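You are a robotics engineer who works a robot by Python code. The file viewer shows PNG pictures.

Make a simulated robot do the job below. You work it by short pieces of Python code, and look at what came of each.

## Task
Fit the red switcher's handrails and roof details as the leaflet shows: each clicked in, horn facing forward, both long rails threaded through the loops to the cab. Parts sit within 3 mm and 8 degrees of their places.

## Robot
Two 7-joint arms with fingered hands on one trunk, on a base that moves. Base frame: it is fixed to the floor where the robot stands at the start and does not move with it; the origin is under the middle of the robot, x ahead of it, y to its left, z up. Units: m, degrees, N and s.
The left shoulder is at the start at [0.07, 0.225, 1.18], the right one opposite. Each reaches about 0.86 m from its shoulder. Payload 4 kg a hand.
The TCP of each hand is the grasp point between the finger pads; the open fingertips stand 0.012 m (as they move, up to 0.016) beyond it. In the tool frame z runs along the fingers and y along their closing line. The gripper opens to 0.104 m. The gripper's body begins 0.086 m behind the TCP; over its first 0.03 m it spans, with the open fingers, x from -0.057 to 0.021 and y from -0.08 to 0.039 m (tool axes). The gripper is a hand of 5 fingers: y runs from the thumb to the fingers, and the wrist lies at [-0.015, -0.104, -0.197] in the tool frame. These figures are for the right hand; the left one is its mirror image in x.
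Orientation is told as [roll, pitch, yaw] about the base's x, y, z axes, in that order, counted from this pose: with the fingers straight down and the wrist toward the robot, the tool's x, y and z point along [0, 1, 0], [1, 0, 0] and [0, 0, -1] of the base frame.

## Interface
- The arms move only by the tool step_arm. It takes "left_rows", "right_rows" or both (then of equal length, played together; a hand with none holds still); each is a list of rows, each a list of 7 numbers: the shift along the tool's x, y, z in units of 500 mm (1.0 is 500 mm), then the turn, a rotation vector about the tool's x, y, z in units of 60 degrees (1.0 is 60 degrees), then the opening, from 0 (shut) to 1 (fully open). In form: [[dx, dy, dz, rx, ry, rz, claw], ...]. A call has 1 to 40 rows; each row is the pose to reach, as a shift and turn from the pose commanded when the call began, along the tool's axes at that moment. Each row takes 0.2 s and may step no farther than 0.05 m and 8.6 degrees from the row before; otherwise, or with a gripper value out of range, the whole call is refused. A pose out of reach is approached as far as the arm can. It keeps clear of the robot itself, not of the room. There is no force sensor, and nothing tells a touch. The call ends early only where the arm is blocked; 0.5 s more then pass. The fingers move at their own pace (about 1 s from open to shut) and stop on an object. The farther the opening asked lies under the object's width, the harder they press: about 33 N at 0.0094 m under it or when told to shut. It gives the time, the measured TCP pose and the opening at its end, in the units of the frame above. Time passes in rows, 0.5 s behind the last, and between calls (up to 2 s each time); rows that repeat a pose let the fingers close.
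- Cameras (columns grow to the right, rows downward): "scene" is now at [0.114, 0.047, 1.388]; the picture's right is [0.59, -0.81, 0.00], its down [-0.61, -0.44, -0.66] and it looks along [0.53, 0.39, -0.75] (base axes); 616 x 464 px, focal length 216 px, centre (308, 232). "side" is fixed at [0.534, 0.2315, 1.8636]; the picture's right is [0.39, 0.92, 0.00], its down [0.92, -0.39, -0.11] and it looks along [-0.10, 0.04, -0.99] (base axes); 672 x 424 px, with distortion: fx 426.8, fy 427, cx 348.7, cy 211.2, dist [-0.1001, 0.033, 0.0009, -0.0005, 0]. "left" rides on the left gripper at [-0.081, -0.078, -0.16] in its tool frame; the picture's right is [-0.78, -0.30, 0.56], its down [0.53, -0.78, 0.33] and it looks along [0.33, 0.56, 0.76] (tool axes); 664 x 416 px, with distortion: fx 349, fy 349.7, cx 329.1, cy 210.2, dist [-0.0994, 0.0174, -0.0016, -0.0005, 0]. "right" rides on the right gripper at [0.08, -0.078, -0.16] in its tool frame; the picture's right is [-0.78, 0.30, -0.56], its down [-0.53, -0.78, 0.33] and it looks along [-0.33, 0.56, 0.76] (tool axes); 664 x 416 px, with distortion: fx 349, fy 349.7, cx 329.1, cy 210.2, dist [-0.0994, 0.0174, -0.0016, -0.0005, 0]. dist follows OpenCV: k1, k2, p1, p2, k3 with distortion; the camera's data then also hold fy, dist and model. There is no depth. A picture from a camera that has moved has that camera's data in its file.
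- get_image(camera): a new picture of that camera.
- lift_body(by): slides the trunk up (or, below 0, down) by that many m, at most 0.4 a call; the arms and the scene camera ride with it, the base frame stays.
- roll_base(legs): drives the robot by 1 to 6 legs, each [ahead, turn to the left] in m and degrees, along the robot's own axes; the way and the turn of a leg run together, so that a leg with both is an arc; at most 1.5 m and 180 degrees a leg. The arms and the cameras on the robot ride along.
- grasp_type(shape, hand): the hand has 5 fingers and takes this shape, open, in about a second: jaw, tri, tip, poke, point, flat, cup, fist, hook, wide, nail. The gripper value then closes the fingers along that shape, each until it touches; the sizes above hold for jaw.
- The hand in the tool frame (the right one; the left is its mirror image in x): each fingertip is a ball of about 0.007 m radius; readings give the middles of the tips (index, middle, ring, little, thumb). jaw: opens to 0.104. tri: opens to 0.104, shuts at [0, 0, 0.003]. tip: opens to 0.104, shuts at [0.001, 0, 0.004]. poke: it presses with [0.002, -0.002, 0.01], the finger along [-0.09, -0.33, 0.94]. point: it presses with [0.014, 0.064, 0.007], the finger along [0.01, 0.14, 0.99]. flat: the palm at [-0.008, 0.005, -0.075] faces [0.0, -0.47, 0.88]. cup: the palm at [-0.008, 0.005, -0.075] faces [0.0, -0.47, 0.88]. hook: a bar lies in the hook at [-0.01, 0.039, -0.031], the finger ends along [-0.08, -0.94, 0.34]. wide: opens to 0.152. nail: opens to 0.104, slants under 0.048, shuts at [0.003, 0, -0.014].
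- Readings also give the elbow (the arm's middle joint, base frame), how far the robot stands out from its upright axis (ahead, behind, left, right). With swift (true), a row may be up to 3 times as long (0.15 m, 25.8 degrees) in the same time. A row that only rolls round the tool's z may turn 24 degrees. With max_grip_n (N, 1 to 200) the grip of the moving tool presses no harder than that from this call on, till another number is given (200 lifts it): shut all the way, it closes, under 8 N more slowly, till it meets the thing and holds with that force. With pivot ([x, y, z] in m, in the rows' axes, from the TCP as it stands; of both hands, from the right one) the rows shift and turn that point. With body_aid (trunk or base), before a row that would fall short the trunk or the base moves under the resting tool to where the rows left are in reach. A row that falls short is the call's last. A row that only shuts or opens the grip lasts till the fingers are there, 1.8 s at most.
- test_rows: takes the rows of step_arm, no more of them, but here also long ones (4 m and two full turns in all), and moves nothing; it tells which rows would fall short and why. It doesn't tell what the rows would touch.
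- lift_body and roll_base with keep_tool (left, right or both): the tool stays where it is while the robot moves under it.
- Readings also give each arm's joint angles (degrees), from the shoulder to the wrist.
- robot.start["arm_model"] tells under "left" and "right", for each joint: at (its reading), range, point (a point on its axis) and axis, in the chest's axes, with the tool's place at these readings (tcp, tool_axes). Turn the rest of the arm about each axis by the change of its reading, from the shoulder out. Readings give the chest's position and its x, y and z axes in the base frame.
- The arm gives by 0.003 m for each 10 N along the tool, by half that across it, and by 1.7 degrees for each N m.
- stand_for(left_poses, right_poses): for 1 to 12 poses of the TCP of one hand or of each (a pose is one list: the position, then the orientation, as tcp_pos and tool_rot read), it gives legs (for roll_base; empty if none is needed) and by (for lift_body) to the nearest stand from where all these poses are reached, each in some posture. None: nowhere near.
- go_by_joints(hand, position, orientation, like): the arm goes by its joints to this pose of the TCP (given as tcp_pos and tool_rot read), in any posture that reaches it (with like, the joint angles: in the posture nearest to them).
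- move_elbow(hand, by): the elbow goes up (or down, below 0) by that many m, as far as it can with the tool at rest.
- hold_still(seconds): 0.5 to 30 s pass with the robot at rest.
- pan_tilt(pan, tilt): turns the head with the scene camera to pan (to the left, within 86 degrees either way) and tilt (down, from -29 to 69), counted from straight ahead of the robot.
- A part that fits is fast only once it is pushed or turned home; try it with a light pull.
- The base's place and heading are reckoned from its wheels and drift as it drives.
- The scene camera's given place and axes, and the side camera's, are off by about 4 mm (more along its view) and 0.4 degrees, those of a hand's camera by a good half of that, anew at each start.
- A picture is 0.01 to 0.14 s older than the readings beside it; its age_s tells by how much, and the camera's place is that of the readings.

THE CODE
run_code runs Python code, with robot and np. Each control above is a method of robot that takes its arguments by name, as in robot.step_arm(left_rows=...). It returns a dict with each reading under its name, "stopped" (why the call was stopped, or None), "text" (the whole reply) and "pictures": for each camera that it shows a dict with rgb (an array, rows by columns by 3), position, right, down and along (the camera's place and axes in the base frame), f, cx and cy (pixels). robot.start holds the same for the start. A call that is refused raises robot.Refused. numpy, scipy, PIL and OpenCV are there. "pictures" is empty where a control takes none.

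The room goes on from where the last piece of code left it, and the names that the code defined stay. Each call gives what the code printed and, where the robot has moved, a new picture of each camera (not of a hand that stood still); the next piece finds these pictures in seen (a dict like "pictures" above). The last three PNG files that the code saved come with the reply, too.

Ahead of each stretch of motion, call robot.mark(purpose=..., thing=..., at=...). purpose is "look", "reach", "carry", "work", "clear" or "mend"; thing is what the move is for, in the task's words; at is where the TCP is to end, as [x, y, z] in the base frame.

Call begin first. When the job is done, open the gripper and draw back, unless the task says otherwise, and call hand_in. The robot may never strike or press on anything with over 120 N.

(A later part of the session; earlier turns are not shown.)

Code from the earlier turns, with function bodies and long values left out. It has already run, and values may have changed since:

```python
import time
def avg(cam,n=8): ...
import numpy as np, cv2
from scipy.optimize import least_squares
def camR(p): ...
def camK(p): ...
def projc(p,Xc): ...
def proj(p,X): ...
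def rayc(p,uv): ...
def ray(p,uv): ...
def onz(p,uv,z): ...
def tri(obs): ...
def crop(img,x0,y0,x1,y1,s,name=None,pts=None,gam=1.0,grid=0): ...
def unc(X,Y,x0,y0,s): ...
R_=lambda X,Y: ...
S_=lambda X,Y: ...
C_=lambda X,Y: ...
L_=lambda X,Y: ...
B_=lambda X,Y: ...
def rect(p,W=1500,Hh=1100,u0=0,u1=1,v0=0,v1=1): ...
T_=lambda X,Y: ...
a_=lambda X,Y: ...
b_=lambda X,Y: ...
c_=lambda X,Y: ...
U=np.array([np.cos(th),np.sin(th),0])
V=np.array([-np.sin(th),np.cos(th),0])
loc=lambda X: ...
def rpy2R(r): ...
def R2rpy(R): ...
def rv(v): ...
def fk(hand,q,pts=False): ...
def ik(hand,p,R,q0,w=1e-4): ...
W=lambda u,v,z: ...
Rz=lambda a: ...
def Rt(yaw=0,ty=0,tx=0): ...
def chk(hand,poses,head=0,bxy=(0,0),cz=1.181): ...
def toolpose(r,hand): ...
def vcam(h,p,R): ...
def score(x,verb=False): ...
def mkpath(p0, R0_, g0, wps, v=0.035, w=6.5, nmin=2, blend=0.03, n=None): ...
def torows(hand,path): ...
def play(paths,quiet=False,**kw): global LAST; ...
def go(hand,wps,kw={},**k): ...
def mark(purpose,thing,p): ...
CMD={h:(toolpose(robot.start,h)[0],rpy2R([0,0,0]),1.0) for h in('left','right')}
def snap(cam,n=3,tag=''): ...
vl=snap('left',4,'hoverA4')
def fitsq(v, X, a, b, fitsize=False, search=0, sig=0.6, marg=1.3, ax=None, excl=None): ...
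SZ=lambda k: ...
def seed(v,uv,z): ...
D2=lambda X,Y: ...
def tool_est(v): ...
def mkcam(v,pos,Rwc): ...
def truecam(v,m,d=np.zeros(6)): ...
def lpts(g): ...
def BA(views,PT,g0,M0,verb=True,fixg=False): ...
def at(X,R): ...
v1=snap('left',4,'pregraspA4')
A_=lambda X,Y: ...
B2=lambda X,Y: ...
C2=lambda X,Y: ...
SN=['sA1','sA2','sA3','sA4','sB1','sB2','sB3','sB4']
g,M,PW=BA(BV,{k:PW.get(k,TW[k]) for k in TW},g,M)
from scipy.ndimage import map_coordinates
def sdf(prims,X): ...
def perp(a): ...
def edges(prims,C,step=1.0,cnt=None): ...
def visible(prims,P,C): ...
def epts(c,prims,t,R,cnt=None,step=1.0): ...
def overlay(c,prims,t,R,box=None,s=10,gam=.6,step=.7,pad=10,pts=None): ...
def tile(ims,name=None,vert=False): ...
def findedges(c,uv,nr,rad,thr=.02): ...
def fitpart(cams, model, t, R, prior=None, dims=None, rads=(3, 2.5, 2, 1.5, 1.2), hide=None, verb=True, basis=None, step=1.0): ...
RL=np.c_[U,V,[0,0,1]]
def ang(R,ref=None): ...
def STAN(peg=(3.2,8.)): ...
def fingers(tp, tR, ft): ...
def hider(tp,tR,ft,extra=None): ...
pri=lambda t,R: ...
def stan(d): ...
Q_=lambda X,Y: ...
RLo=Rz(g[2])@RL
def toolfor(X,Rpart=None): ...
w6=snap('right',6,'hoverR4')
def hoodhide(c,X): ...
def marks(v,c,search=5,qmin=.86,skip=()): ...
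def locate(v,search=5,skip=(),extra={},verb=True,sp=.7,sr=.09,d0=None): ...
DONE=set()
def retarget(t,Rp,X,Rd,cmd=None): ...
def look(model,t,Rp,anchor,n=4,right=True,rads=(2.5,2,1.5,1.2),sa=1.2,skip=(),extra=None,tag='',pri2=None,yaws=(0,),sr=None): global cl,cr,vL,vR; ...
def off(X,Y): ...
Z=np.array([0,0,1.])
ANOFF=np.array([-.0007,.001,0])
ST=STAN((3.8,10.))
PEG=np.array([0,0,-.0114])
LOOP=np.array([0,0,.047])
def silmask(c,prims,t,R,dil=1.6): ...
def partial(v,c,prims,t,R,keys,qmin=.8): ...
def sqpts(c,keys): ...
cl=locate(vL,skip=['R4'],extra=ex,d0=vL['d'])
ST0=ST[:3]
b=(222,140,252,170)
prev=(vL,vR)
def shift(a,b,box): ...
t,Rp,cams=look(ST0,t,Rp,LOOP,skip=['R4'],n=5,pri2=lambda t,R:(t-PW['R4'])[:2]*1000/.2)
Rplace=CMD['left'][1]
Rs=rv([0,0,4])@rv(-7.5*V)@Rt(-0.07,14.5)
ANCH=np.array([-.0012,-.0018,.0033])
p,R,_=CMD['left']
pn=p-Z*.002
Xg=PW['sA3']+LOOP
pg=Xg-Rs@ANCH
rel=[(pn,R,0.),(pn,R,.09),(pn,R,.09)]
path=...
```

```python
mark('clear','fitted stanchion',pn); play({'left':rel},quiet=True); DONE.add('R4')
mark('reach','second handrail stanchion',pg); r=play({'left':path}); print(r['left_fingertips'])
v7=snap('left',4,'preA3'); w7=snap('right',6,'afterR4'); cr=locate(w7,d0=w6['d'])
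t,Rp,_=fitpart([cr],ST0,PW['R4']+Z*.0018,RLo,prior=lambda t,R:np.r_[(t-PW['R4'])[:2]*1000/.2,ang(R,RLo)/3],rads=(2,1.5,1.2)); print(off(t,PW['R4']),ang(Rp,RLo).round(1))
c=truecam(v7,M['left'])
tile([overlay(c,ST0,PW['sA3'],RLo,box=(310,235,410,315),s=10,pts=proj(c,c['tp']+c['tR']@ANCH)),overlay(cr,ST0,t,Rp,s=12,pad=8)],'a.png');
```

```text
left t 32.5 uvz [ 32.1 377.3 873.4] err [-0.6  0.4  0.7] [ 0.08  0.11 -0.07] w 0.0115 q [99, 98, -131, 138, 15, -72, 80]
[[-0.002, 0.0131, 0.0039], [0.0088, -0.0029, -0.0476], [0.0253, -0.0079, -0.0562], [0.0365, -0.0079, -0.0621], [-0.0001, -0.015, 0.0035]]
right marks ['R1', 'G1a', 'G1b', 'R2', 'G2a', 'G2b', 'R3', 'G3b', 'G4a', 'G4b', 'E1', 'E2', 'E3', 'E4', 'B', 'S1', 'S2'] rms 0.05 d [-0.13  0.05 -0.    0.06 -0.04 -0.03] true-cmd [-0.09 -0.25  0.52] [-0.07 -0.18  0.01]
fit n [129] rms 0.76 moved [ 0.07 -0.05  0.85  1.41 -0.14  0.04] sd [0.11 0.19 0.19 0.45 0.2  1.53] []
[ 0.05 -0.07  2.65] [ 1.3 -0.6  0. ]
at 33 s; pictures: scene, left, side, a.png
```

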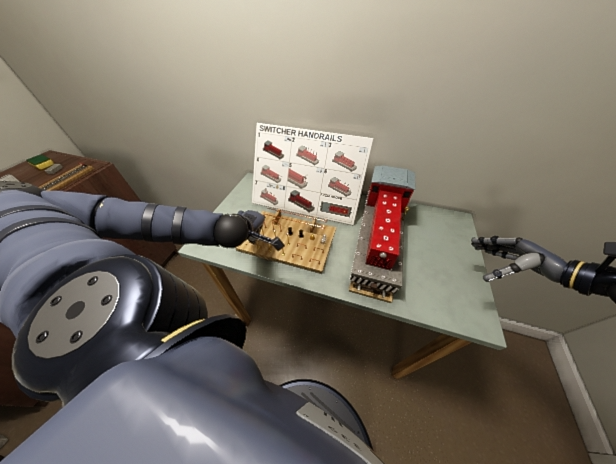

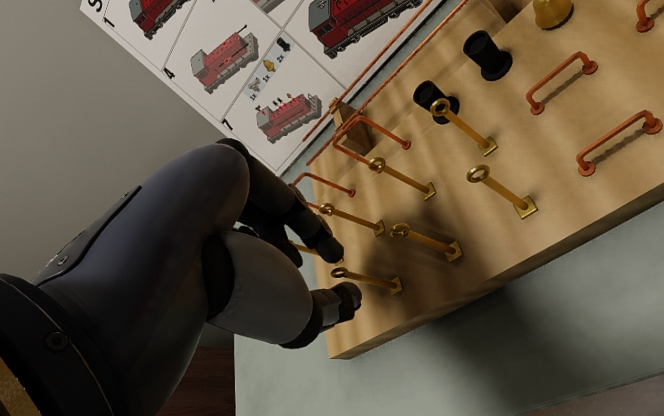

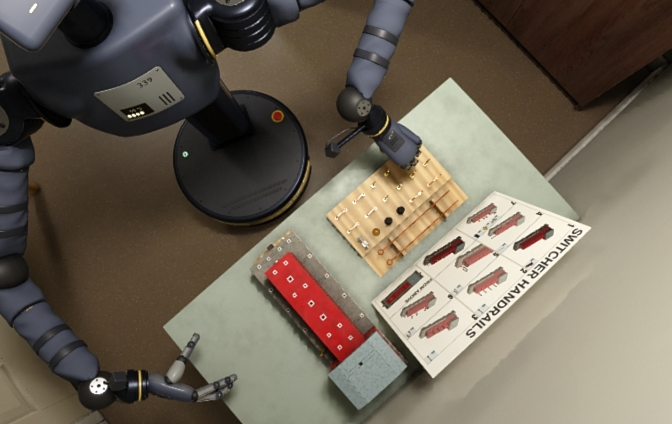

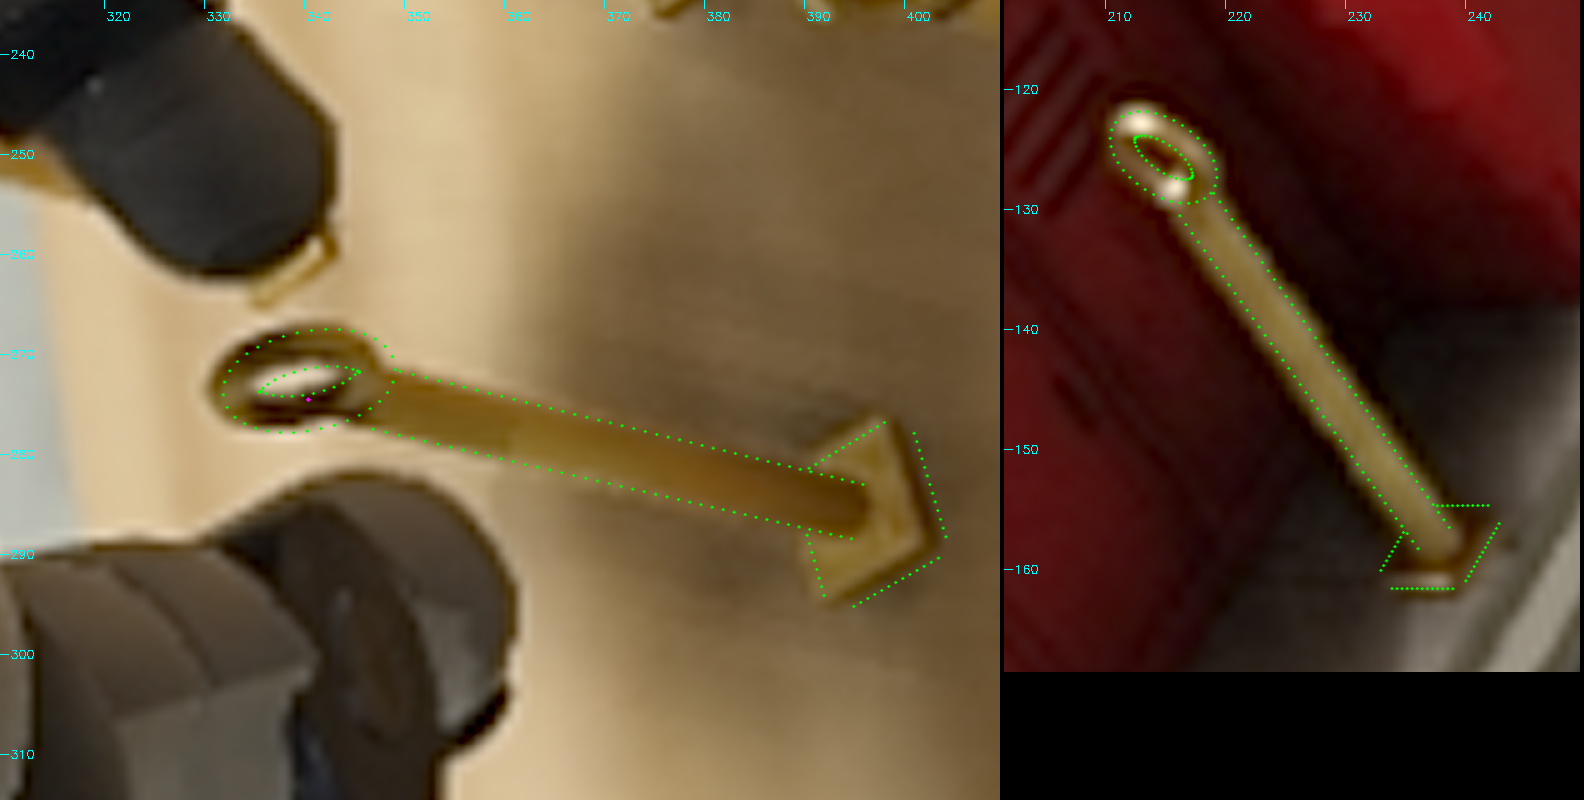

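```python
lib11=r'''
def moved(prims,o):
    o=np.array(o,float); out=[]
    for p in prims:
        q=list(p); q[1]=np.array(p[1],float)+o
        if p[0] in('cyl','disc'): q[2]=np.array(p[2],float)+o
        out.append(tuple(q))
    return out
def loc_edges(v,items,rads=(3,2,1.5,1.2),step=2.,sp=.7,sr=.09,verb=True):
    # items: (prims,t,R) standing at known places; fits the hand's pose error
    h=v['cam']; d=np.zeros(6); ft=np.array(v['read'][h+'_fingertips'])
    for rad in rads:
        c=truecam(v,M[h],d); 
        if 'lg' in v: c['lg']=v['lg']
        hd=hider(c['tp'],c['tR'],ft); XX=[];NN=[];QQ=[];WW=[]
        for prims,t,R in items:
            Xc=camR(c)@(t-c['position'])
            if Xc[2]<.05 or np.hypot(*Xc[:2])/Xc[2]>1.3: continue
            P,T,I,used,C=epts(c,prims,t,R,step=step); Xw=t+P@R.T/1000; uv=proj(c,Xw); vis=visible(prims,P,C)&~hd(0,c,Xw,uv,P,I)&~(uv[:,0]<np.interp(uv[:,1],[135,140,200,250,290,416],[-9,250,312,335,320,300]))
            tg=proj(c,Xw+T@R.T*1e-4)-uv; tg/=np.linalg.norm(tg,axis=1)[:,None]; nr=np.c_[-tg[:,1],tg[:,0]]
            of,w=findedges(c,uv,nr,rad); k=w*vis>0; XX.append(Xw[k]);NN.append(nr[k]);QQ.append(uv[k]+nr[k]*of[k,None]);WW.append(w[k])
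        v['lg']=c['lg']; XX,NN,QQ,WW=[np.concatenate(a) for a in(XX,NN,QQ,WW)]
        def f(d):
            r=((proj(truecam(v,M[h],d),XX)-QQ)*NN).sum(1)*np.sqrt(WW)/.5; return np.r_[np.sign(r)*np.sqrt(2*np.log1p(r*r/2))*.5,d/np.array([sp]*3+[sr]*3)]
        s=least_squares(f,d,max_nfev=10); d=s.x
    v['d']=d; v['c']=c=truecam(v,M[h],d)
    if verb: print('edges',len(XX),'rms %.2f'%(2*np.sqrt((s.fun[:-6]**2).mean())),'d',d.round(2),'true-cmd',off(c['tp'],v['cmd'][h][0]))
    return c
def urail(d,span):
    h,r,rc,fr=d[:4]; s=span/2
    P=[('cyl',(0,-s+rc,h),(0,s-rc,h),r)]
    for k in(-1,1): P+=[('cyl',(0,k*s,0),(0,k*s,h-rc),r),('disc',(0,k*s,-1),(0,k*s,0),fr)]
    return P
'''
open('lib11.py','w').write(lib11); exec(lib11)
TRAY={k:(ST0,PW[k],RLo) for k in SN if k!='sA4'}
c7=loc_edges(v7,list(TRAY.values()))
print('loop - anchor',off(PW['sA3']+LOOP,c7['tp']+c7['tR']@ANCH))
ims=[]
for n,(a,b_),d0,span in (('e1',('e1a','e1b'),[45,1.25,3,3.2],28),('e2',('e2a','e2b'),[45,1.25,3,3.2],28),('g4',('g4a','g4b'),[11,1.3,3,3.5],30),('g3',('g3a','g3b'),[11,1.3,3,3.5],30)):
    t0=(PW[a]+PW[b_])/2
    cams=[v1['c'],vl['c'],c7]
    for c in cams: c.pop('lg',None)
    t,R,d=fitpart(cams,lambda d:urail(d,span),t0,RLo,prior=lambda t,R:np.r_[(t-t0)*1000/.3,ang(R,RLo)/1],dims=np.array(d0,float),rads=(3,2,1.5,1.2))
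    print(n,(loc(t)*1000).round(1),ang(R,RLo).round(1)); ims.append(overlay(vl['c'] if n[0]=='e' else c7,urail(d,span),t,R,s=5,gam=.8,pad=5))
tile(ims,'a.png');
```

```text
edges 371 rms 0.66 d [-0.17 -0.43 -0.53  0.05 -0.02  0.  ] true-cmd [-1.31 -0.1  -0.43]
loop - anchor [1.32 0.09 0.43]
fit n [213, 215, 200] rms 0.60 moved [-0.    0.17  0.03 -0.41  0.22 -0.13] sd [0.08 0.06 0.11 0.13 0.18 0.14] [46.78  1.4   3.    3.73]
e1 [121.7 346.6 821. ] [-0.3  0.3 -0.1]
fit n [213, 210, 182] rms 0.57 moved [-0.04  0.03 -0.15 -0.37  0.05 -0.04] sd [0.08 0.09 0.12 0.18 0.17 0.12] [46.9   1.39  3.    3.62]
e2 [121.8 406.5 820.9] [-0.3  0.2 -0. ]
fit n [39, 105, 96] rms 0.78 moved [-0.14  0.07  0.08 -0.17 -1.8  -0.25] sd [0.08 0.02 0.12 0.31 0.66 0.19] [9.55 1.4  2.89 3.58]
g4 [ 76.6 239.4 820.9] [-0.7 -1.6 -0.3]
fit n [29, 84, 107] rms 0.83 moved [-0.5   0.05  0.56 -0.93 -1.54 -1.05] sd [0.07 0.03 0.13 0.32 0.56 0.17] [11.55  1.16  3.03  3.62]
g3 [ 31.1 239.5 821.4] [-1.4 -1.2 -1.1]
at 33 s; pictures: a.png
```

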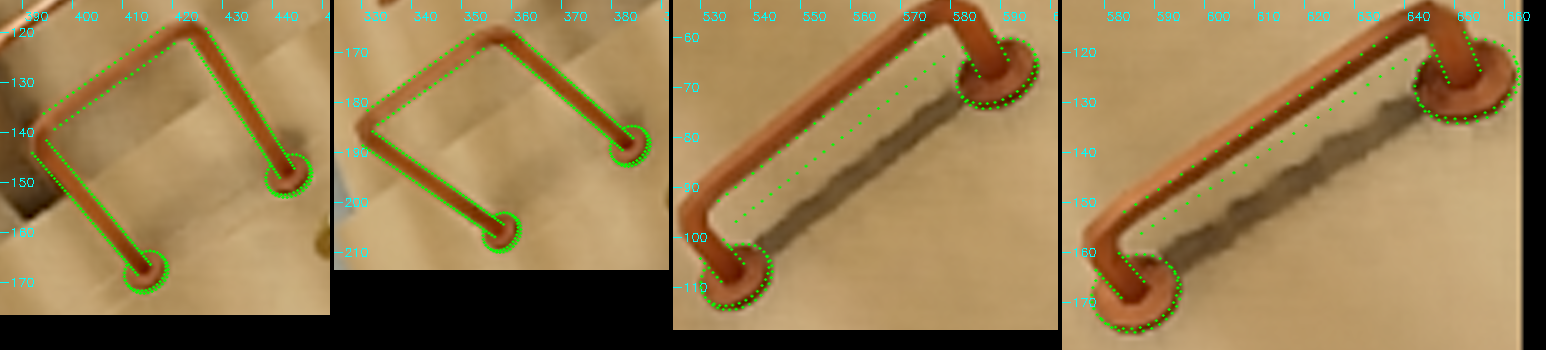

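```python
ER=urail([46.9,1.4,3,3.65],28)
for n,(a,b_) in (('g4',('g4a','g4b')),('g3',('g3a','g3b'))):
    t0=(PW[a]+PW[b_])/2
    t,R,d=fitpart([v1['c'],vl['c'],c7],lambda d:urail(d,30),t0,RLo,prior=lambda t,R:np.r_[(t-t0)*1000/.3,ang(R,RLo)/.3],dims=np.array([13,1.4,3,3.65]),rads=(2,1.5,1.2))
p,R,gg=CMD['left']; p1=p+U*.0011+Z*.0003
r=play({'left':[(p1,R,gg),(p1,R,0.),(p1,R,0.)]},max_grip_n=6); print(r['left_fingertips'])
v8=snap('left',4,'heldA3')
TRAY.pop('sA3'); c8=loc_edges(v8,list(TRAY.values()))
ft=np.array(r['left_fingertips']); mid=c8['tp']+c8['tR']@((ft[0]+ft[4])/2+ANOFF)
t,Rp,_=fitpart([c8],ST0,PW['sA3'],RLo,prior=lambda t,R:np.r_[(t+R@LOOP-mid)*1000/1.2,(t-PW['sA3'])*1000/.7],hide=hider(c8['tp'],c8['tR'],ft))
print(off(t,PW['sA3']),ang(Rp,RLo).round(1))
tile([overlay(c8,ST0,t,Rp,s=10)],'a.png');
```

```text
fit n [44, 122, 123] rms 0.72 moved [ 0.07  0.08 -0.09 -0.33  0.35 -0.11] sd [0.07 0.02 0.1  0.17 0.27 0.13] [13.64  1.4   3.02  3.6 ]
fit n [36, 92, 113] rms 0.85 moved [-0.19  0.1   0.2  -0.27  0.48 -0.24] sd [0.06 0.02 0.12 0.18 0.27 0.12] [13.4   1.36  3.    3.58]
left t 33.8 uvz [ 33.4 376.7 872.6] err [-0.4 -0.2 -0.4] [ 0.18  0.11 -0.05] w 0.0 q [99, 98, -131, 138, 16, -72, 80]
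[[-0.0015, 0.0017, 0.0031], [0.0093, -0.0033, -0.0503], [0.0247, -0.007, -0.0593], [0.0364, -0.0081, -0.064], [0.0012, -0.0087, 0.0027]]
edges 315 rms 0.67 d [-0.12  0.01 -0.06  0.05  0.    0.01] true-cmd [-0.92  0.3  -0.42]
fit n [75] rms 0.77 moved [  0.05   0.91   0.5   -0.32  -0.85 -11.05] sd [0.13 0.4  0.48 1.41 0.28 1.68] []
[0.34 0.84 0.5 ] [ -0.6  -0.7 -11.1]
at 34 s; pictures: scene, left, side, a.png
```

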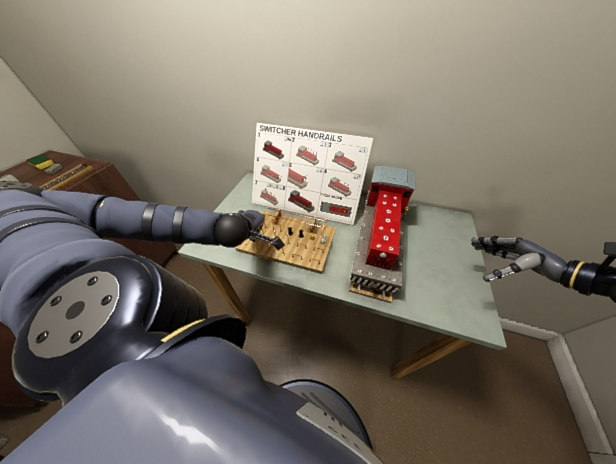

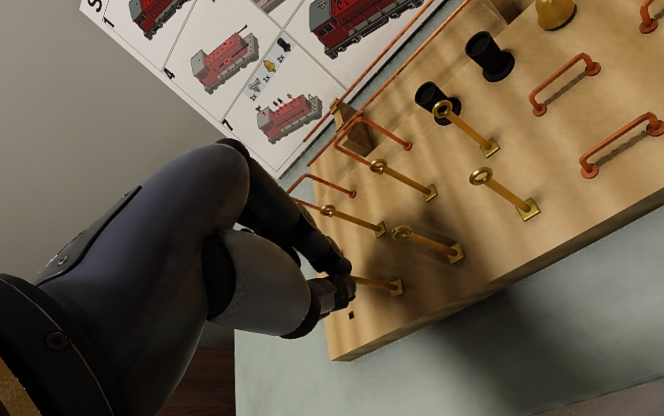

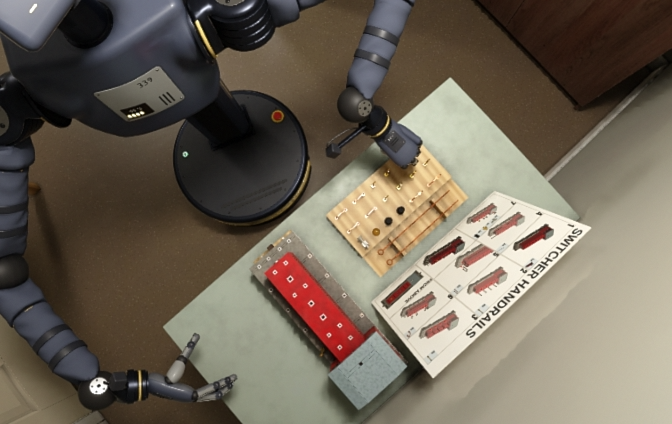

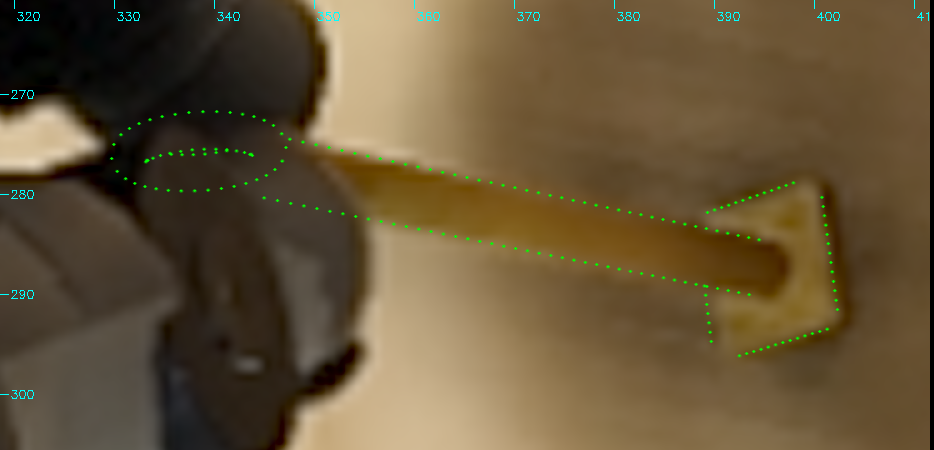

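```python
GI=urail([13.5,1.4,3,3.6],30)
def carry(ph,Rh,lift=.075,zc=1.04,vmid=130,v=.04):
    p,R,gg=CMD['left']; a=loc(p)*1000; b=loc(ph)*1000
    up=[(p+Z*z/1000,R,0.) for z in(2,6,12)]
    wps=[(p+Z*lift,R,0.),(W((a[0]+b[0])/2,vmid,zc*1000),Rh,0.),(np.r_[ph[:2],zc],Rh,0.),(ph,Rh,0.)]
    return up+mkpath(*up[-1],wps,v=v,blend=[.04,.06,.04])[1:]
Rh=rv([0,0,5])@Rs; ANCH2=np.array([-.0017,-.0015,.0033])
X=PW['R3']-PEG+Z*.008; ph=X+LOOP-Rh@ANCH2
path=carry(ph,Rh); print(len(path)); print(np.array([loc(a)*1000-[0,0,62] for a,b,_ in path]).round(0).astype(int).tolist())
mark('carry','second stanchion to its right-hand hole',ph)
r=play({'left':path})
def guess(anchor=LOOP,yaw=0):
    v=avg('left',1); return v
t,Rp,cams=look(ST,X,RLo,LOOP,skip=[],rads=(5,4,3,2,1.5,1.2))
print('peg tip - hole',off(t+Rp@PEG,PW['R3']))
tile([overlay(c,ST,t,Rp,s=9,pts=sqpts(c,['R3']),pad=14) for c in cams],'a.png');
```

```text
23
[[34, 377, 813], [34, 377, 817], [34, 377, 823], [34, 377, 838], [34, 377, 858], [37, 366, 883], [45, 338, 901], [55, 305, 913], [65, 271, 925], [76, 238, 938], [86, 205, 950], [96, 171, 962], [107, 137, 971], [119, 102, 977], [133, 68, 978], [146, 33, 978], [160, -1, 978], [174, -36, 976], [182, -56, 950], [182, -57, 922], [182, -57, 903], [182, -57, 892], [182, -57, 887]]
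left t 38.7 uvz [182.9 -57.6 948.8] err [ 0.8 -0.7 -0.6] [-0.01 -0.   -0.08] w 0.0 q [94, 8, -106, 74, 55, -93, 92]
left marks ['R2', 'R3', 'S1'] rms 0.05 d [-0.16 -0.5   0.99 -0.01  0.06 -0.03] true-cmd [-0.2  -1.02 -0.24] [-0.    0.09 -0.06]
fit n [57, 66] rms 0.96 moved [-0.47 -0.53 -1.    4.89  1.7   5.34] sd [0.09 0.33 0.32 0.32 0.21 1.87] []
part angles [5.2 0.  5.3] anchor in tool [-5.3 -2.3  3.2] tips [[-1.5, 1.7, 3.1], [-0.5, -9.2, 2.7], [9.0, -2.0, -59.0]]
peg tip - hole [-0.67  0.68  7.04]
at 39 s; pictures: scene, left, side, a.png
```

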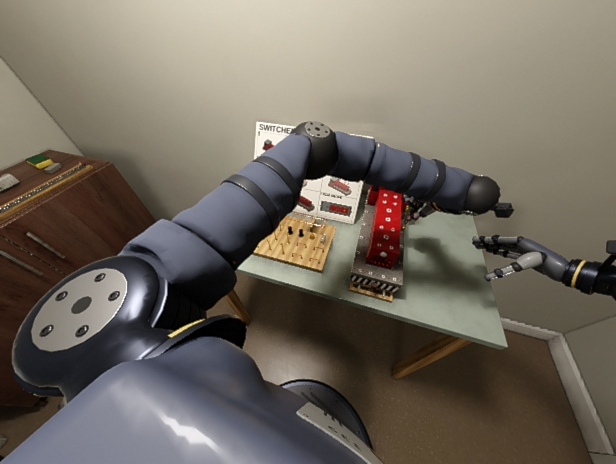

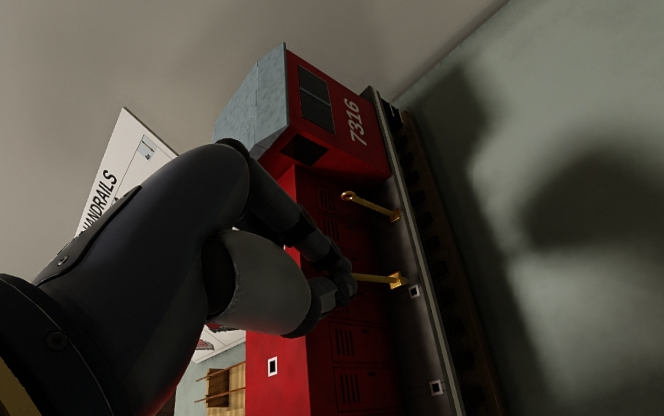

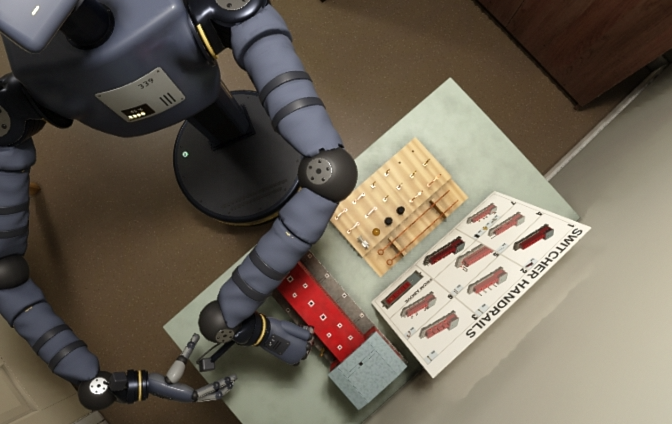

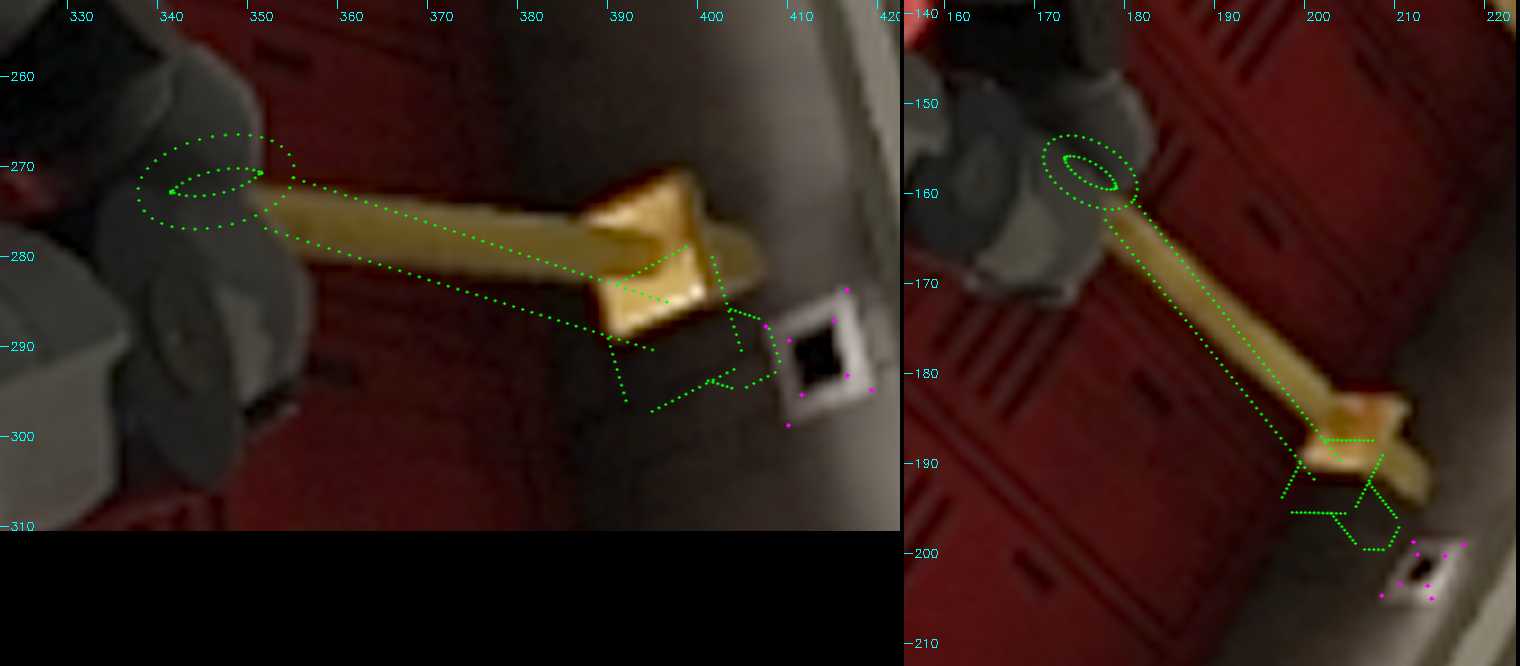

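```python
lib12=r'''
def colscore(c,kind):
    I=c['f32']; r,g_,b=I[...,0]+4,I[...,1]+4,I[...,2]+4
    if kind=='brass': s=np.clip(((g_-b)/g_-.18)/.2,0,1)*np.clip((g_/r-.45)/.12,0,1)*np.clip((g_-20)/15,0,1)
    elif kind=='copper': s=np.clip(((r-b)/r-.3)/.2,0,1)*np.clip((g_/r-.25)/.08,0,1)*np.clip((.68-g_/r)/.08,0,1)*np.clip(((g_-b)/g_-.12)/.15,0,1)*np.clip((r-30)/20,0,1)
    return cv2.GaussianBlur(s.astype(np.float32),(0,0),.8)
def coarse(cams,pts,anchor,mid,R0_,kind,rng=(14,14),st=1.):
    S=[colscore(c,kind) for c in cams]; best=(-1,None)
    for a in np.arange(-rng[0],rng[0]+.1,st):
        for b in np.arange(-rng[1],rng[1]+.1,st):
            R=rv(a*U+b*V)@R0_; X=mid+(pts/1000-anchor)@R.T; s=0
            for c,Sc in zip(cams,S):
                uv=proj(c,X); s+=map_coordinates(Sc,[uv[:,1],uv[:,0]],order=1).mean()/len(cams)
            if s>best[0]: best=(s,R)
    return mid-best[1]@anchor,best[1],best[0]
STPTS=np.array([[0,0,z] for z in np.arange(-10,35,2.)]+[[x,y,0] for x in(-3,0,3) for y in(-3,0,3)])
def fitstan(cams,v,R0_=None,model=None,yaws=(-12,0,12),extra=None,pri2=None):
    c=cams[0]; ft=np.array(v['read']['left_fingertips']); mid=c['tp']+c['tR']@((ft[0]+ft[4])/2+ANOFF)
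    t0,R0_,s=coarse(cams,STPTS,LOOP,mid,RLo if R0_ is None else R0_,'brass'); out=[]
    pri=lambda t,R:np.r_[(t+R@LOOP-mid)*1000/1.0,[] if pri2 is None else pri2(t,R)]
    for y in yaws:
        t,R,_=fitpart(cams,model or ST,t0,R0_@Rz(y),prior=pri,hide=hider(c['tp'],c['tR'],ft,extra),rads=(2.5,2,1.5,1.2),verb=False); out.append((FITQ,t,R))
    print('yaw tries',[(round(q,2),round(ang(R,RLo)[2],1)) for q,t,R in out])
    q,t,R=max(out,key=lambda a:a[0])
    print('part angles',ang(R,RLo).round(1),'anchor in tool',(c['tR'].T@(t+R@LOOP-c['tp'])*1000).round(1),'tips',(ft[[0,4,1]]*1000).round(1).tolist())
    return t,R
def views(n=4,right=True,skip=(),tag=''):
    global cl,cr,vL,vR
    vL=snap('left',n,tag); cl=locate(vL,skip=skip); cams=[cl]
    if right: vR=snap('right',n+1,tag); cr=locate(vR,skip=skip,verb=False,d0=w6['d']); cams.append(cr)
    return cams
'''
s=open('lib6.py').read().replace("    cov=np.linalg.inv(s.jac.T@s.jac)","    global FITQ; n_=sum(int(d[2].sum()) for d in dat); FITQ=float((np.concatenate([d[5] for d in dat])*np.exp(-s.fun[:n_]**2)).sum())\n    cov=np.linalg.inv(s.jac.T@s.jac)")
open('lib6.py','w').write(s); exec(s); open('lib12.py','w').write(lib12); exec(lib12)
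tt=time.time(); t,Rp=fitstan(cams,vL); print(time.time()-tt,'peg tip - hole',off(t+Rp@PEG,PW['R3']))
tile([overlay(c,ST,t,Rp,s=9,pts=sqpts(c,['R3']),pad=10) for c in cams],'a.png');
```

```text
yaw tries [(101.92, np.float64(1.8)), (102.75, np.float64(1.7)), (100.98, np.float64(1.9))]
part angles [ 1.4 -7.1  1.7] anchor in tool [-2.7 -2.8  2.6] tips [[-1.5, 1.7, 3.1], [-0.5, -9.2, 2.7], [9.0, -2.0, -59.0]]
5.5164642333984375 peg tip - hole [ 5.75 -0.8   8.51]
at 39 s; pictures: a.png
```

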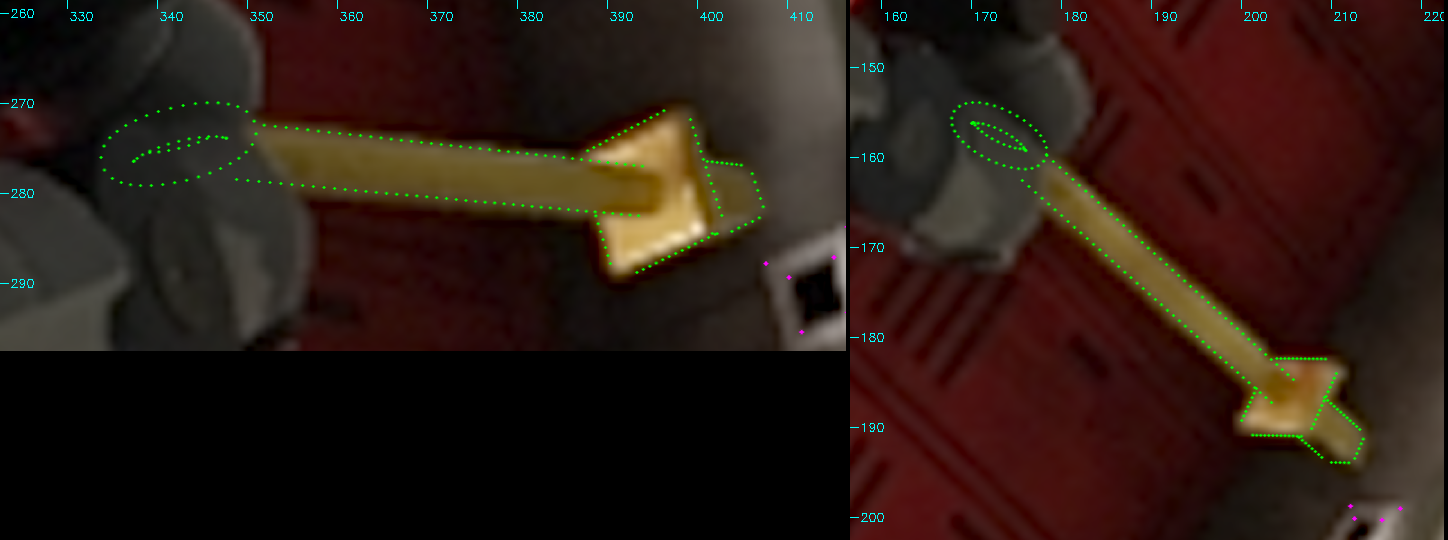

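```python
def align(t,Rp,hole,h=.002,right=True,Rd=None):
    X=PW[hole]-PEG+Z*h; tg=retarget(t,Rp,X,RLo if Rd is None else Rd)
    go('left',[tg],v=.007,w=3)
    return remeasure(hole,right)
def remeasure(hole,right=True,model=None,pri2=None):
    global cams,cl
    cams=views(4,right,skip=[hole]); under=lambda ic,c,Xw,uv,P,I:Xw[:,2]<PW[hole][2]+.0003
    t,Rp=fitstan(cams,vL,yaws=(0,),extra=under,model=model,pri2=pri2)
    ex=partial(vL,cl,ST,t,Rp,[hole])
    if ex: cams[0]=cl=locate(vL,skip=[hole],extra=ex,d0=vL['d'])
    t,Rp=fitstan(cams,vL,yaws=(-6,6),extra=under,model=model,pri2=pri2)
    print('peg tip - hole',off(t+Rp@PEG,PW[hole]),'plate',off(t,PW[hole]))
    tile([overlay(c,model or ST,t,Rp,s=14,pts=sqpts(c,[hole]),box=np.r_[proj(c,t)[0]-[22,15],proj(c,t)[0]+[18,15]]) for c in cams],'a.png')
    return t,Rp
t,Rp=align(t,Rp,'R3')
```

```text
left t 40.0 uvz [184.4 -56.2 942.8] err [ 0.4 -1.6 -0.2] [-0.1  0.1 -0. ] w 0.0 q [93, 10, -103, 72, 59, -90, 85]
left marks ['R2', 'S1'] rms 0.02 d [-0.3  -0.08 -0.15 -0.01  0.02 -0.02] true-cmd [-0.81 -0.82 -0.73] [-0.08  0.19 -0.03]
yaw tries [(97.92, np.float64(-0.2))]
part angles [ 0.1  0.3 -0.2] anchor in tool [-2.3 -2.6  2.8] tips [[-1.5, 1.7, 3.1], [-0.1, -8.1, 2.8], [9.0, -2.0, -59.0]]
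yaw tries [(96.89, np.float64(-0.2)), (96.92, np.float64(-0.1))]
part angles [ 0.1  0.2 -0.1] anchor in tool [-2.3 -2.6  2.8] tips [[-1.5, 1.7, 3.1], [-0.1, -8.1, 2.8], [9.0, -2.0, -59.0]]
peg tip - hole [-0.63  0.69  1.3 ] plate [-0.58  0.68 12.7 ]
at 40 s; pictures: scene, left, side, a.png
```

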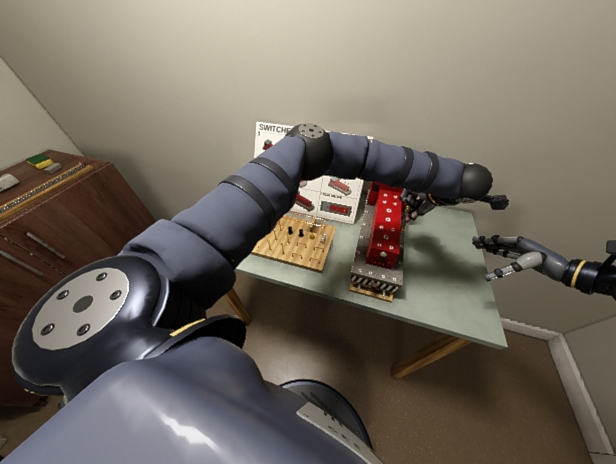

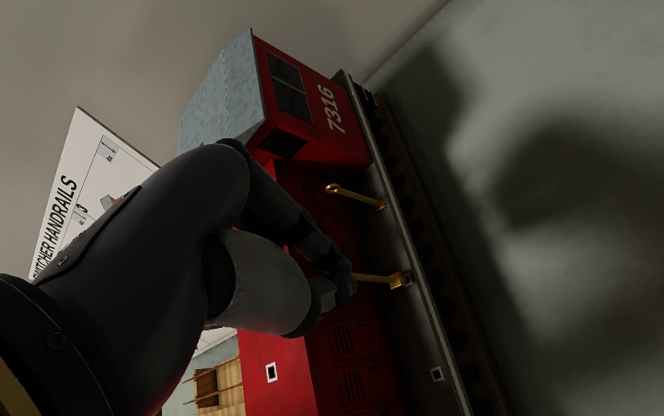

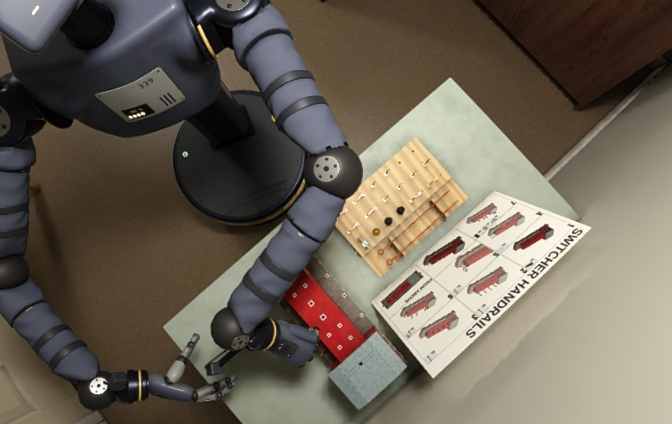

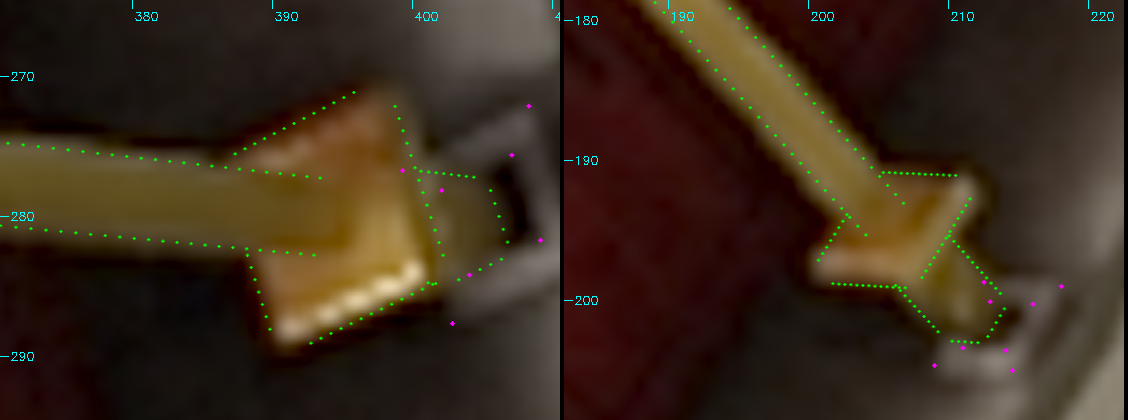

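```python
lib13=r'''
def enter(t,Rp,hole,depth=.0025,right=True):
    p,R,_=CMD['left']; e=PW[hole]-(t+Rp@PEG); p1=p+e*[1,1,0]; dz=e[2]-depth
    mark('work','press the stanchion into its hole',p1+Z*(dz-.011))
    play({'left':[(p1,R,0.),(p1+Z*dz*.45,R,0.),(p1+Z*dz,R,0.)]},quiet=True)
    t,Rp=remeasure(hole,right); e=off(t+Rp@PEG,PW[hole]); return t,Rp,(e[2]<-1.3 and np.abs(e[:2]).max()<1.0)
def pressp(t,Rp,hole,right=True,extra=.0022):
    global SEAT
    X=PW[hole]+Z*(t-PW[hole])[2]; lp=t+Rp@LOOP; p,R,_=CMD['left']
    a=np.clip(ang(Rp,RLo)[2],-6,6); R1=rv([0,0,-a*.6])@R; p1=p+(PW[hole]-lp)*[.8,.8,0]
    dz=(PW[hole]-t)[2]-extra
    play({'left':[(p+(p1-p)*min(1,f*2)+Z*dz*f,R1,0.) for f in(.2,.45,.68,.85,1,1)]},quiet=True)
    SEAT=p1+Z*(dz+extra+.002)
    print('PRESSED'); return seated(hole,right)
def seated(hole,right=True):
    global cams
    cams=views(4,right,skip=[hole]); t,Rp=fitstan(cams,vL,yaws=(0,),model=ST0,pri2=lambda t,R:(t-PW[hole])[:2]*1000/.2)
    print('plate',off(t,PW[hole])); return t,Rp,[overlay(c,ST0,t,Rp,s=10,gam=.5,box=np.r_[proj(c,t)[0]-[14,14],proj(c,t)[0]+[14,14]],step=2) for c in cams]
def pull(hole,right=True,by=.0021):
    p,R,_=CMD['left']; mark('work','light pull on the stanchion',SEAT+Z*by)
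    play({'left':[(SEAT,R,0.),(SEAT+Z*by,R,0.)]},quiet=True); print('PULLED'); return seated(hole,right)
def finish(t,Rp,hole,right=True):
    t,Rp,ok=enter(t,Rp,hole,right=right); print('entered',ok)
    if not ok: return t,Rp
    t,Rp,i1=pressp(t,Rp,hole,right); t,Rp,i2=pull(hole,right); tile(i1+i2,'a.png'); return t,Rp
'''
open('lib13.py','w').write(lib13); exec(lib13)
t,Rp=finish(t,Rp,'R3')
```

```text
left marks ['R2', 'S1'] rms 0.06 d [ 0.21 -1.57  0.09 -0.03  0.06 -0.03] true-cmd [-0.36 -1.42 -0.41] [-0.1   0.16 -0.04]
yaw tries [(95.24, np.float64(0.2))]
part angles [0.9 0.7 0.2] anchor in tool [-2.4 -2.6  2.6] tips [[-1.9, 1.8, 3.6], [-0.1, -8.1, 2.8], [9.0, -2.0, -59.0]]
yaw tries [(95.01, np.float64(-0.0)), (95.05, np.float64(0.1))]
part angles [0.9 0.7 0.1] anchor in tool [-2.4 -2.6  2.6] tips [[-1.9, 1.8, 3.6], [-0.1, -8.1, 2.8], [9.0, -2.0, -59.0]]
peg tip - hole [ 0.04  0.13 -1.97] plate [ 0.18 -0.05  9.43]
entered True
PRESSED
left marks ['R2', 'S1'] rms 0.08 d [-0.07 -0.09  0.19 -0.02  0.11 -0.08] true-cmd [-0.75 -1.55  2.77] [-0.18 -0.01  0.05]
yaw tries [(58.06, np.float64(-6.2))]
part angles [-0.2  0.5 -6.2] anchor in tool [-0.5 -1.7 -3.2] tips [[-1.9, 1.8, 3.6], [-0.1, -8.1, 2.8], [9.0, -2.0, -59.0]]
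plate [0.1  0.16 7.02]
PULLED
left marks ['R2', 'S1'] rms 0.07 d [-0.19 -1.35 -0.29 -0.03  0.08 -0.05] true-cmd [-0.79 -1.57 -2.13] [0.01 0.22 0.08]
yaw tries [(49.33, np.float64(13.9))]
part angles [-0.1  0.5 13.9] anchor in tool [ 0.1 -1.6 -5.5] tips [[-1.9, 1.8, 3.6], [-1.3, -8.4, 3.1], [9.0, -2.0, -59.0]]
plate [ 0.21  0.17 10.84]
at 43 s; pictures: scene, left, side, a.png
```

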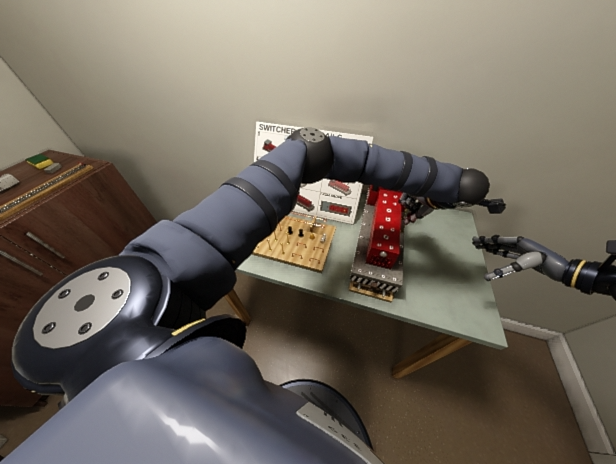

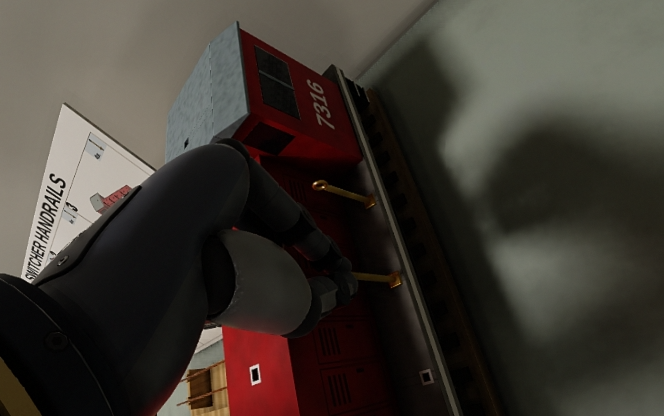

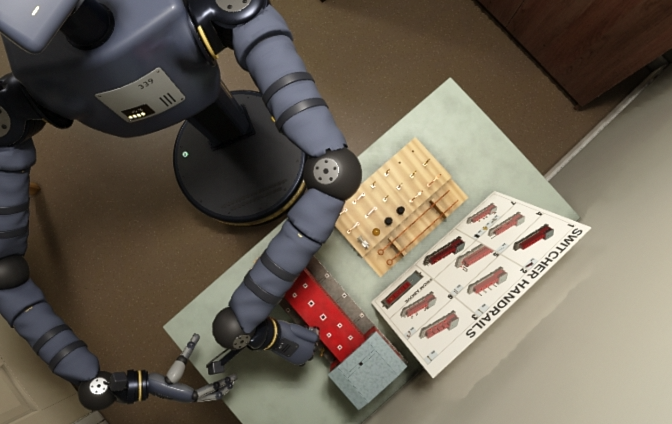

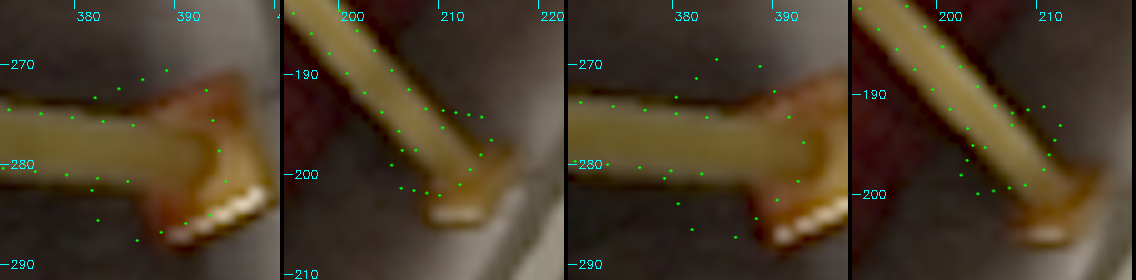

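```python
s=open('lib13.py').read()
s=s.replace("t,Rp=fitstan(cams,vL,yaws=(0,),model=ST0,pri2=lambda t,R:(t-PW[hole])[:2]*1000/.2)","t,Rp=seatfit(hole,cams)")
s+=r'''
def seatfit(hole,cams):
    c=cams[0]; ft=np.array(vL['read']['left_fingertips'])
    t,R,_=fitpart(cams,ST0,PW[hole]+Z*.0022,RLo,prior=lambda t,R:np.r_[(t-PW[hole])[:2]*1000/.2,ang(R,RLo)/5],hide=hider(c['tp'],c['tR'],ft),rads=(2,1.5,1.2),verb=False)
    print('part angles',ang(R,RLo).round(1),'anchor in tool',(c['tR'].T@(t+R@LOOP-c['tp'])*1000).round(1)); return t,R
def nextstan(hole,key,Rs,name,bias=(.9,0,.2)):
    global cg
    p,R,_=CMD['left']; pn=SEAT; pg=PW[key]+LOOP-Rs@ANCH+RL@np.array(bias)/1000
    mark('clear','fitted stanchion',pn); play({'left':[(pn,R,0.),(pn,R,.09),(pn,R,.09)]},quiet=True); DONE.add(hole)
    path=mkpath(pn,R,.09,[(pn+Z*.022-U*.001,R,.09),(pn+Z*.06-U*.02,R,.14),(W(60,200,995),Rs,.14),(pg+Z*.045,Rs,.14),(pg,Rs,.14)],v=.04,blend=[.012,.04,.05,.03])
    mark('reach',name,pg); play({'left':path}); return pregrasp(key)
def pregrasp(key):
    global cg,vg
    vg=snap('left',4,'pre'+key); cg=loc_edges(vg,list(TRAY.values()))
    e=PW[key]+LOOP-(cg['tp']+cg['tR']@ANCH); print('loop - anchor',(RL.T@e*1000).round(2))
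    tile([overlay(cg,ST0,PW[key],RLo,box=(315,245,410,305),s=8,pts=proj(cg,cg['tp']+cg['tR']@ANCH))],'b.png'); return e
def grab(key,e,F=6):
    p,R,gg=CMD['left']; p1=p+(e*.9 if np.linalg.norm(e)>.0005 else 0)
    r=play({'left':([(p1,R,gg)] if np.linalg.norm(e)>.0005 else [])+[(p1,R,0.),(p1,R,0.)]},max_grip_n=F,quiet=True); ft=np.array(r['left_fingertips'])*1000; TRAY.pop(key,None)
    print('tips',ft[[0,4]].round(1).tolist(),'apart %.1f'%np.linalg.norm(ft[0]-ft[4])); return 9.5<np.linalg.norm(ft[0]-ft[4])<13.5 and abs(ft[0,0]-ft[4,0])<4.2
def tohole(hole,Rh,name,right=True,**k):
    global cams
    X=PW[hole]-PEG+Z*.007; ph=X+LOOP-Rh@ANCH2
    mark('carry',name,ph); play({'left':carry(ph,Rh,**k)})
    cams=views(4,right); t,Rp=fitstan(cams,vL); print('peg tip - hole',off(t+Rp@PEG,PW[hole]))
    tile([overlay(c,ST,t,Rp,s=7,pts=sqpts(c,[hole]),pad=12) for c in cams],'a.png'); return t,Rp
'''
open('lib13.py','w').write(s); exec(s)
t,Rp=seatfit('R3',cams); print(off(t,PW['R3']))
TRAY['e1']=(ER,(PW['e1a']+PW['e1b'])/2,RLo); TRAY['e2']=(ER,(PW['e2a']+PW['e2b'])/2,RLo)
for i in(1,2,3,4): TRAY['g%d'%i]=(GI,(PW['g%da'%i]+PW['g%db'%i])/2,RLo)
Rs=rv([0,0,5])@rv(-3.5*V)@Rt(-0.07,14.5)
if abs(off(t,PW['R3'])[2]-2.1)<.8: e=nextstan('R3','sB4',Rs,'third handrail stanchion')
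```

```text
part angles [-1.7  1.3  1.4] anchor in tool [-1.  -0.9  3.7]
[0.19 0.1  1.67]
left t 49.3 uvz [ 77.6 422.3 873.4] err [-1.3  0.4  0.6] [-0.1  -0.01 -0.09] w 0.0131 q [96, 98, -120, 126, 29, -63, 68]
edges 484 rms 0.70 d [ 0.66 -0.4   0.15  0.03 -0.01  0.  ] true-cmd [-0.67  0.08 -0.37]
loop - anchor [-0.23 -0.07  0.16]
at 49 s; pictures: scene, left, side, b.png
```

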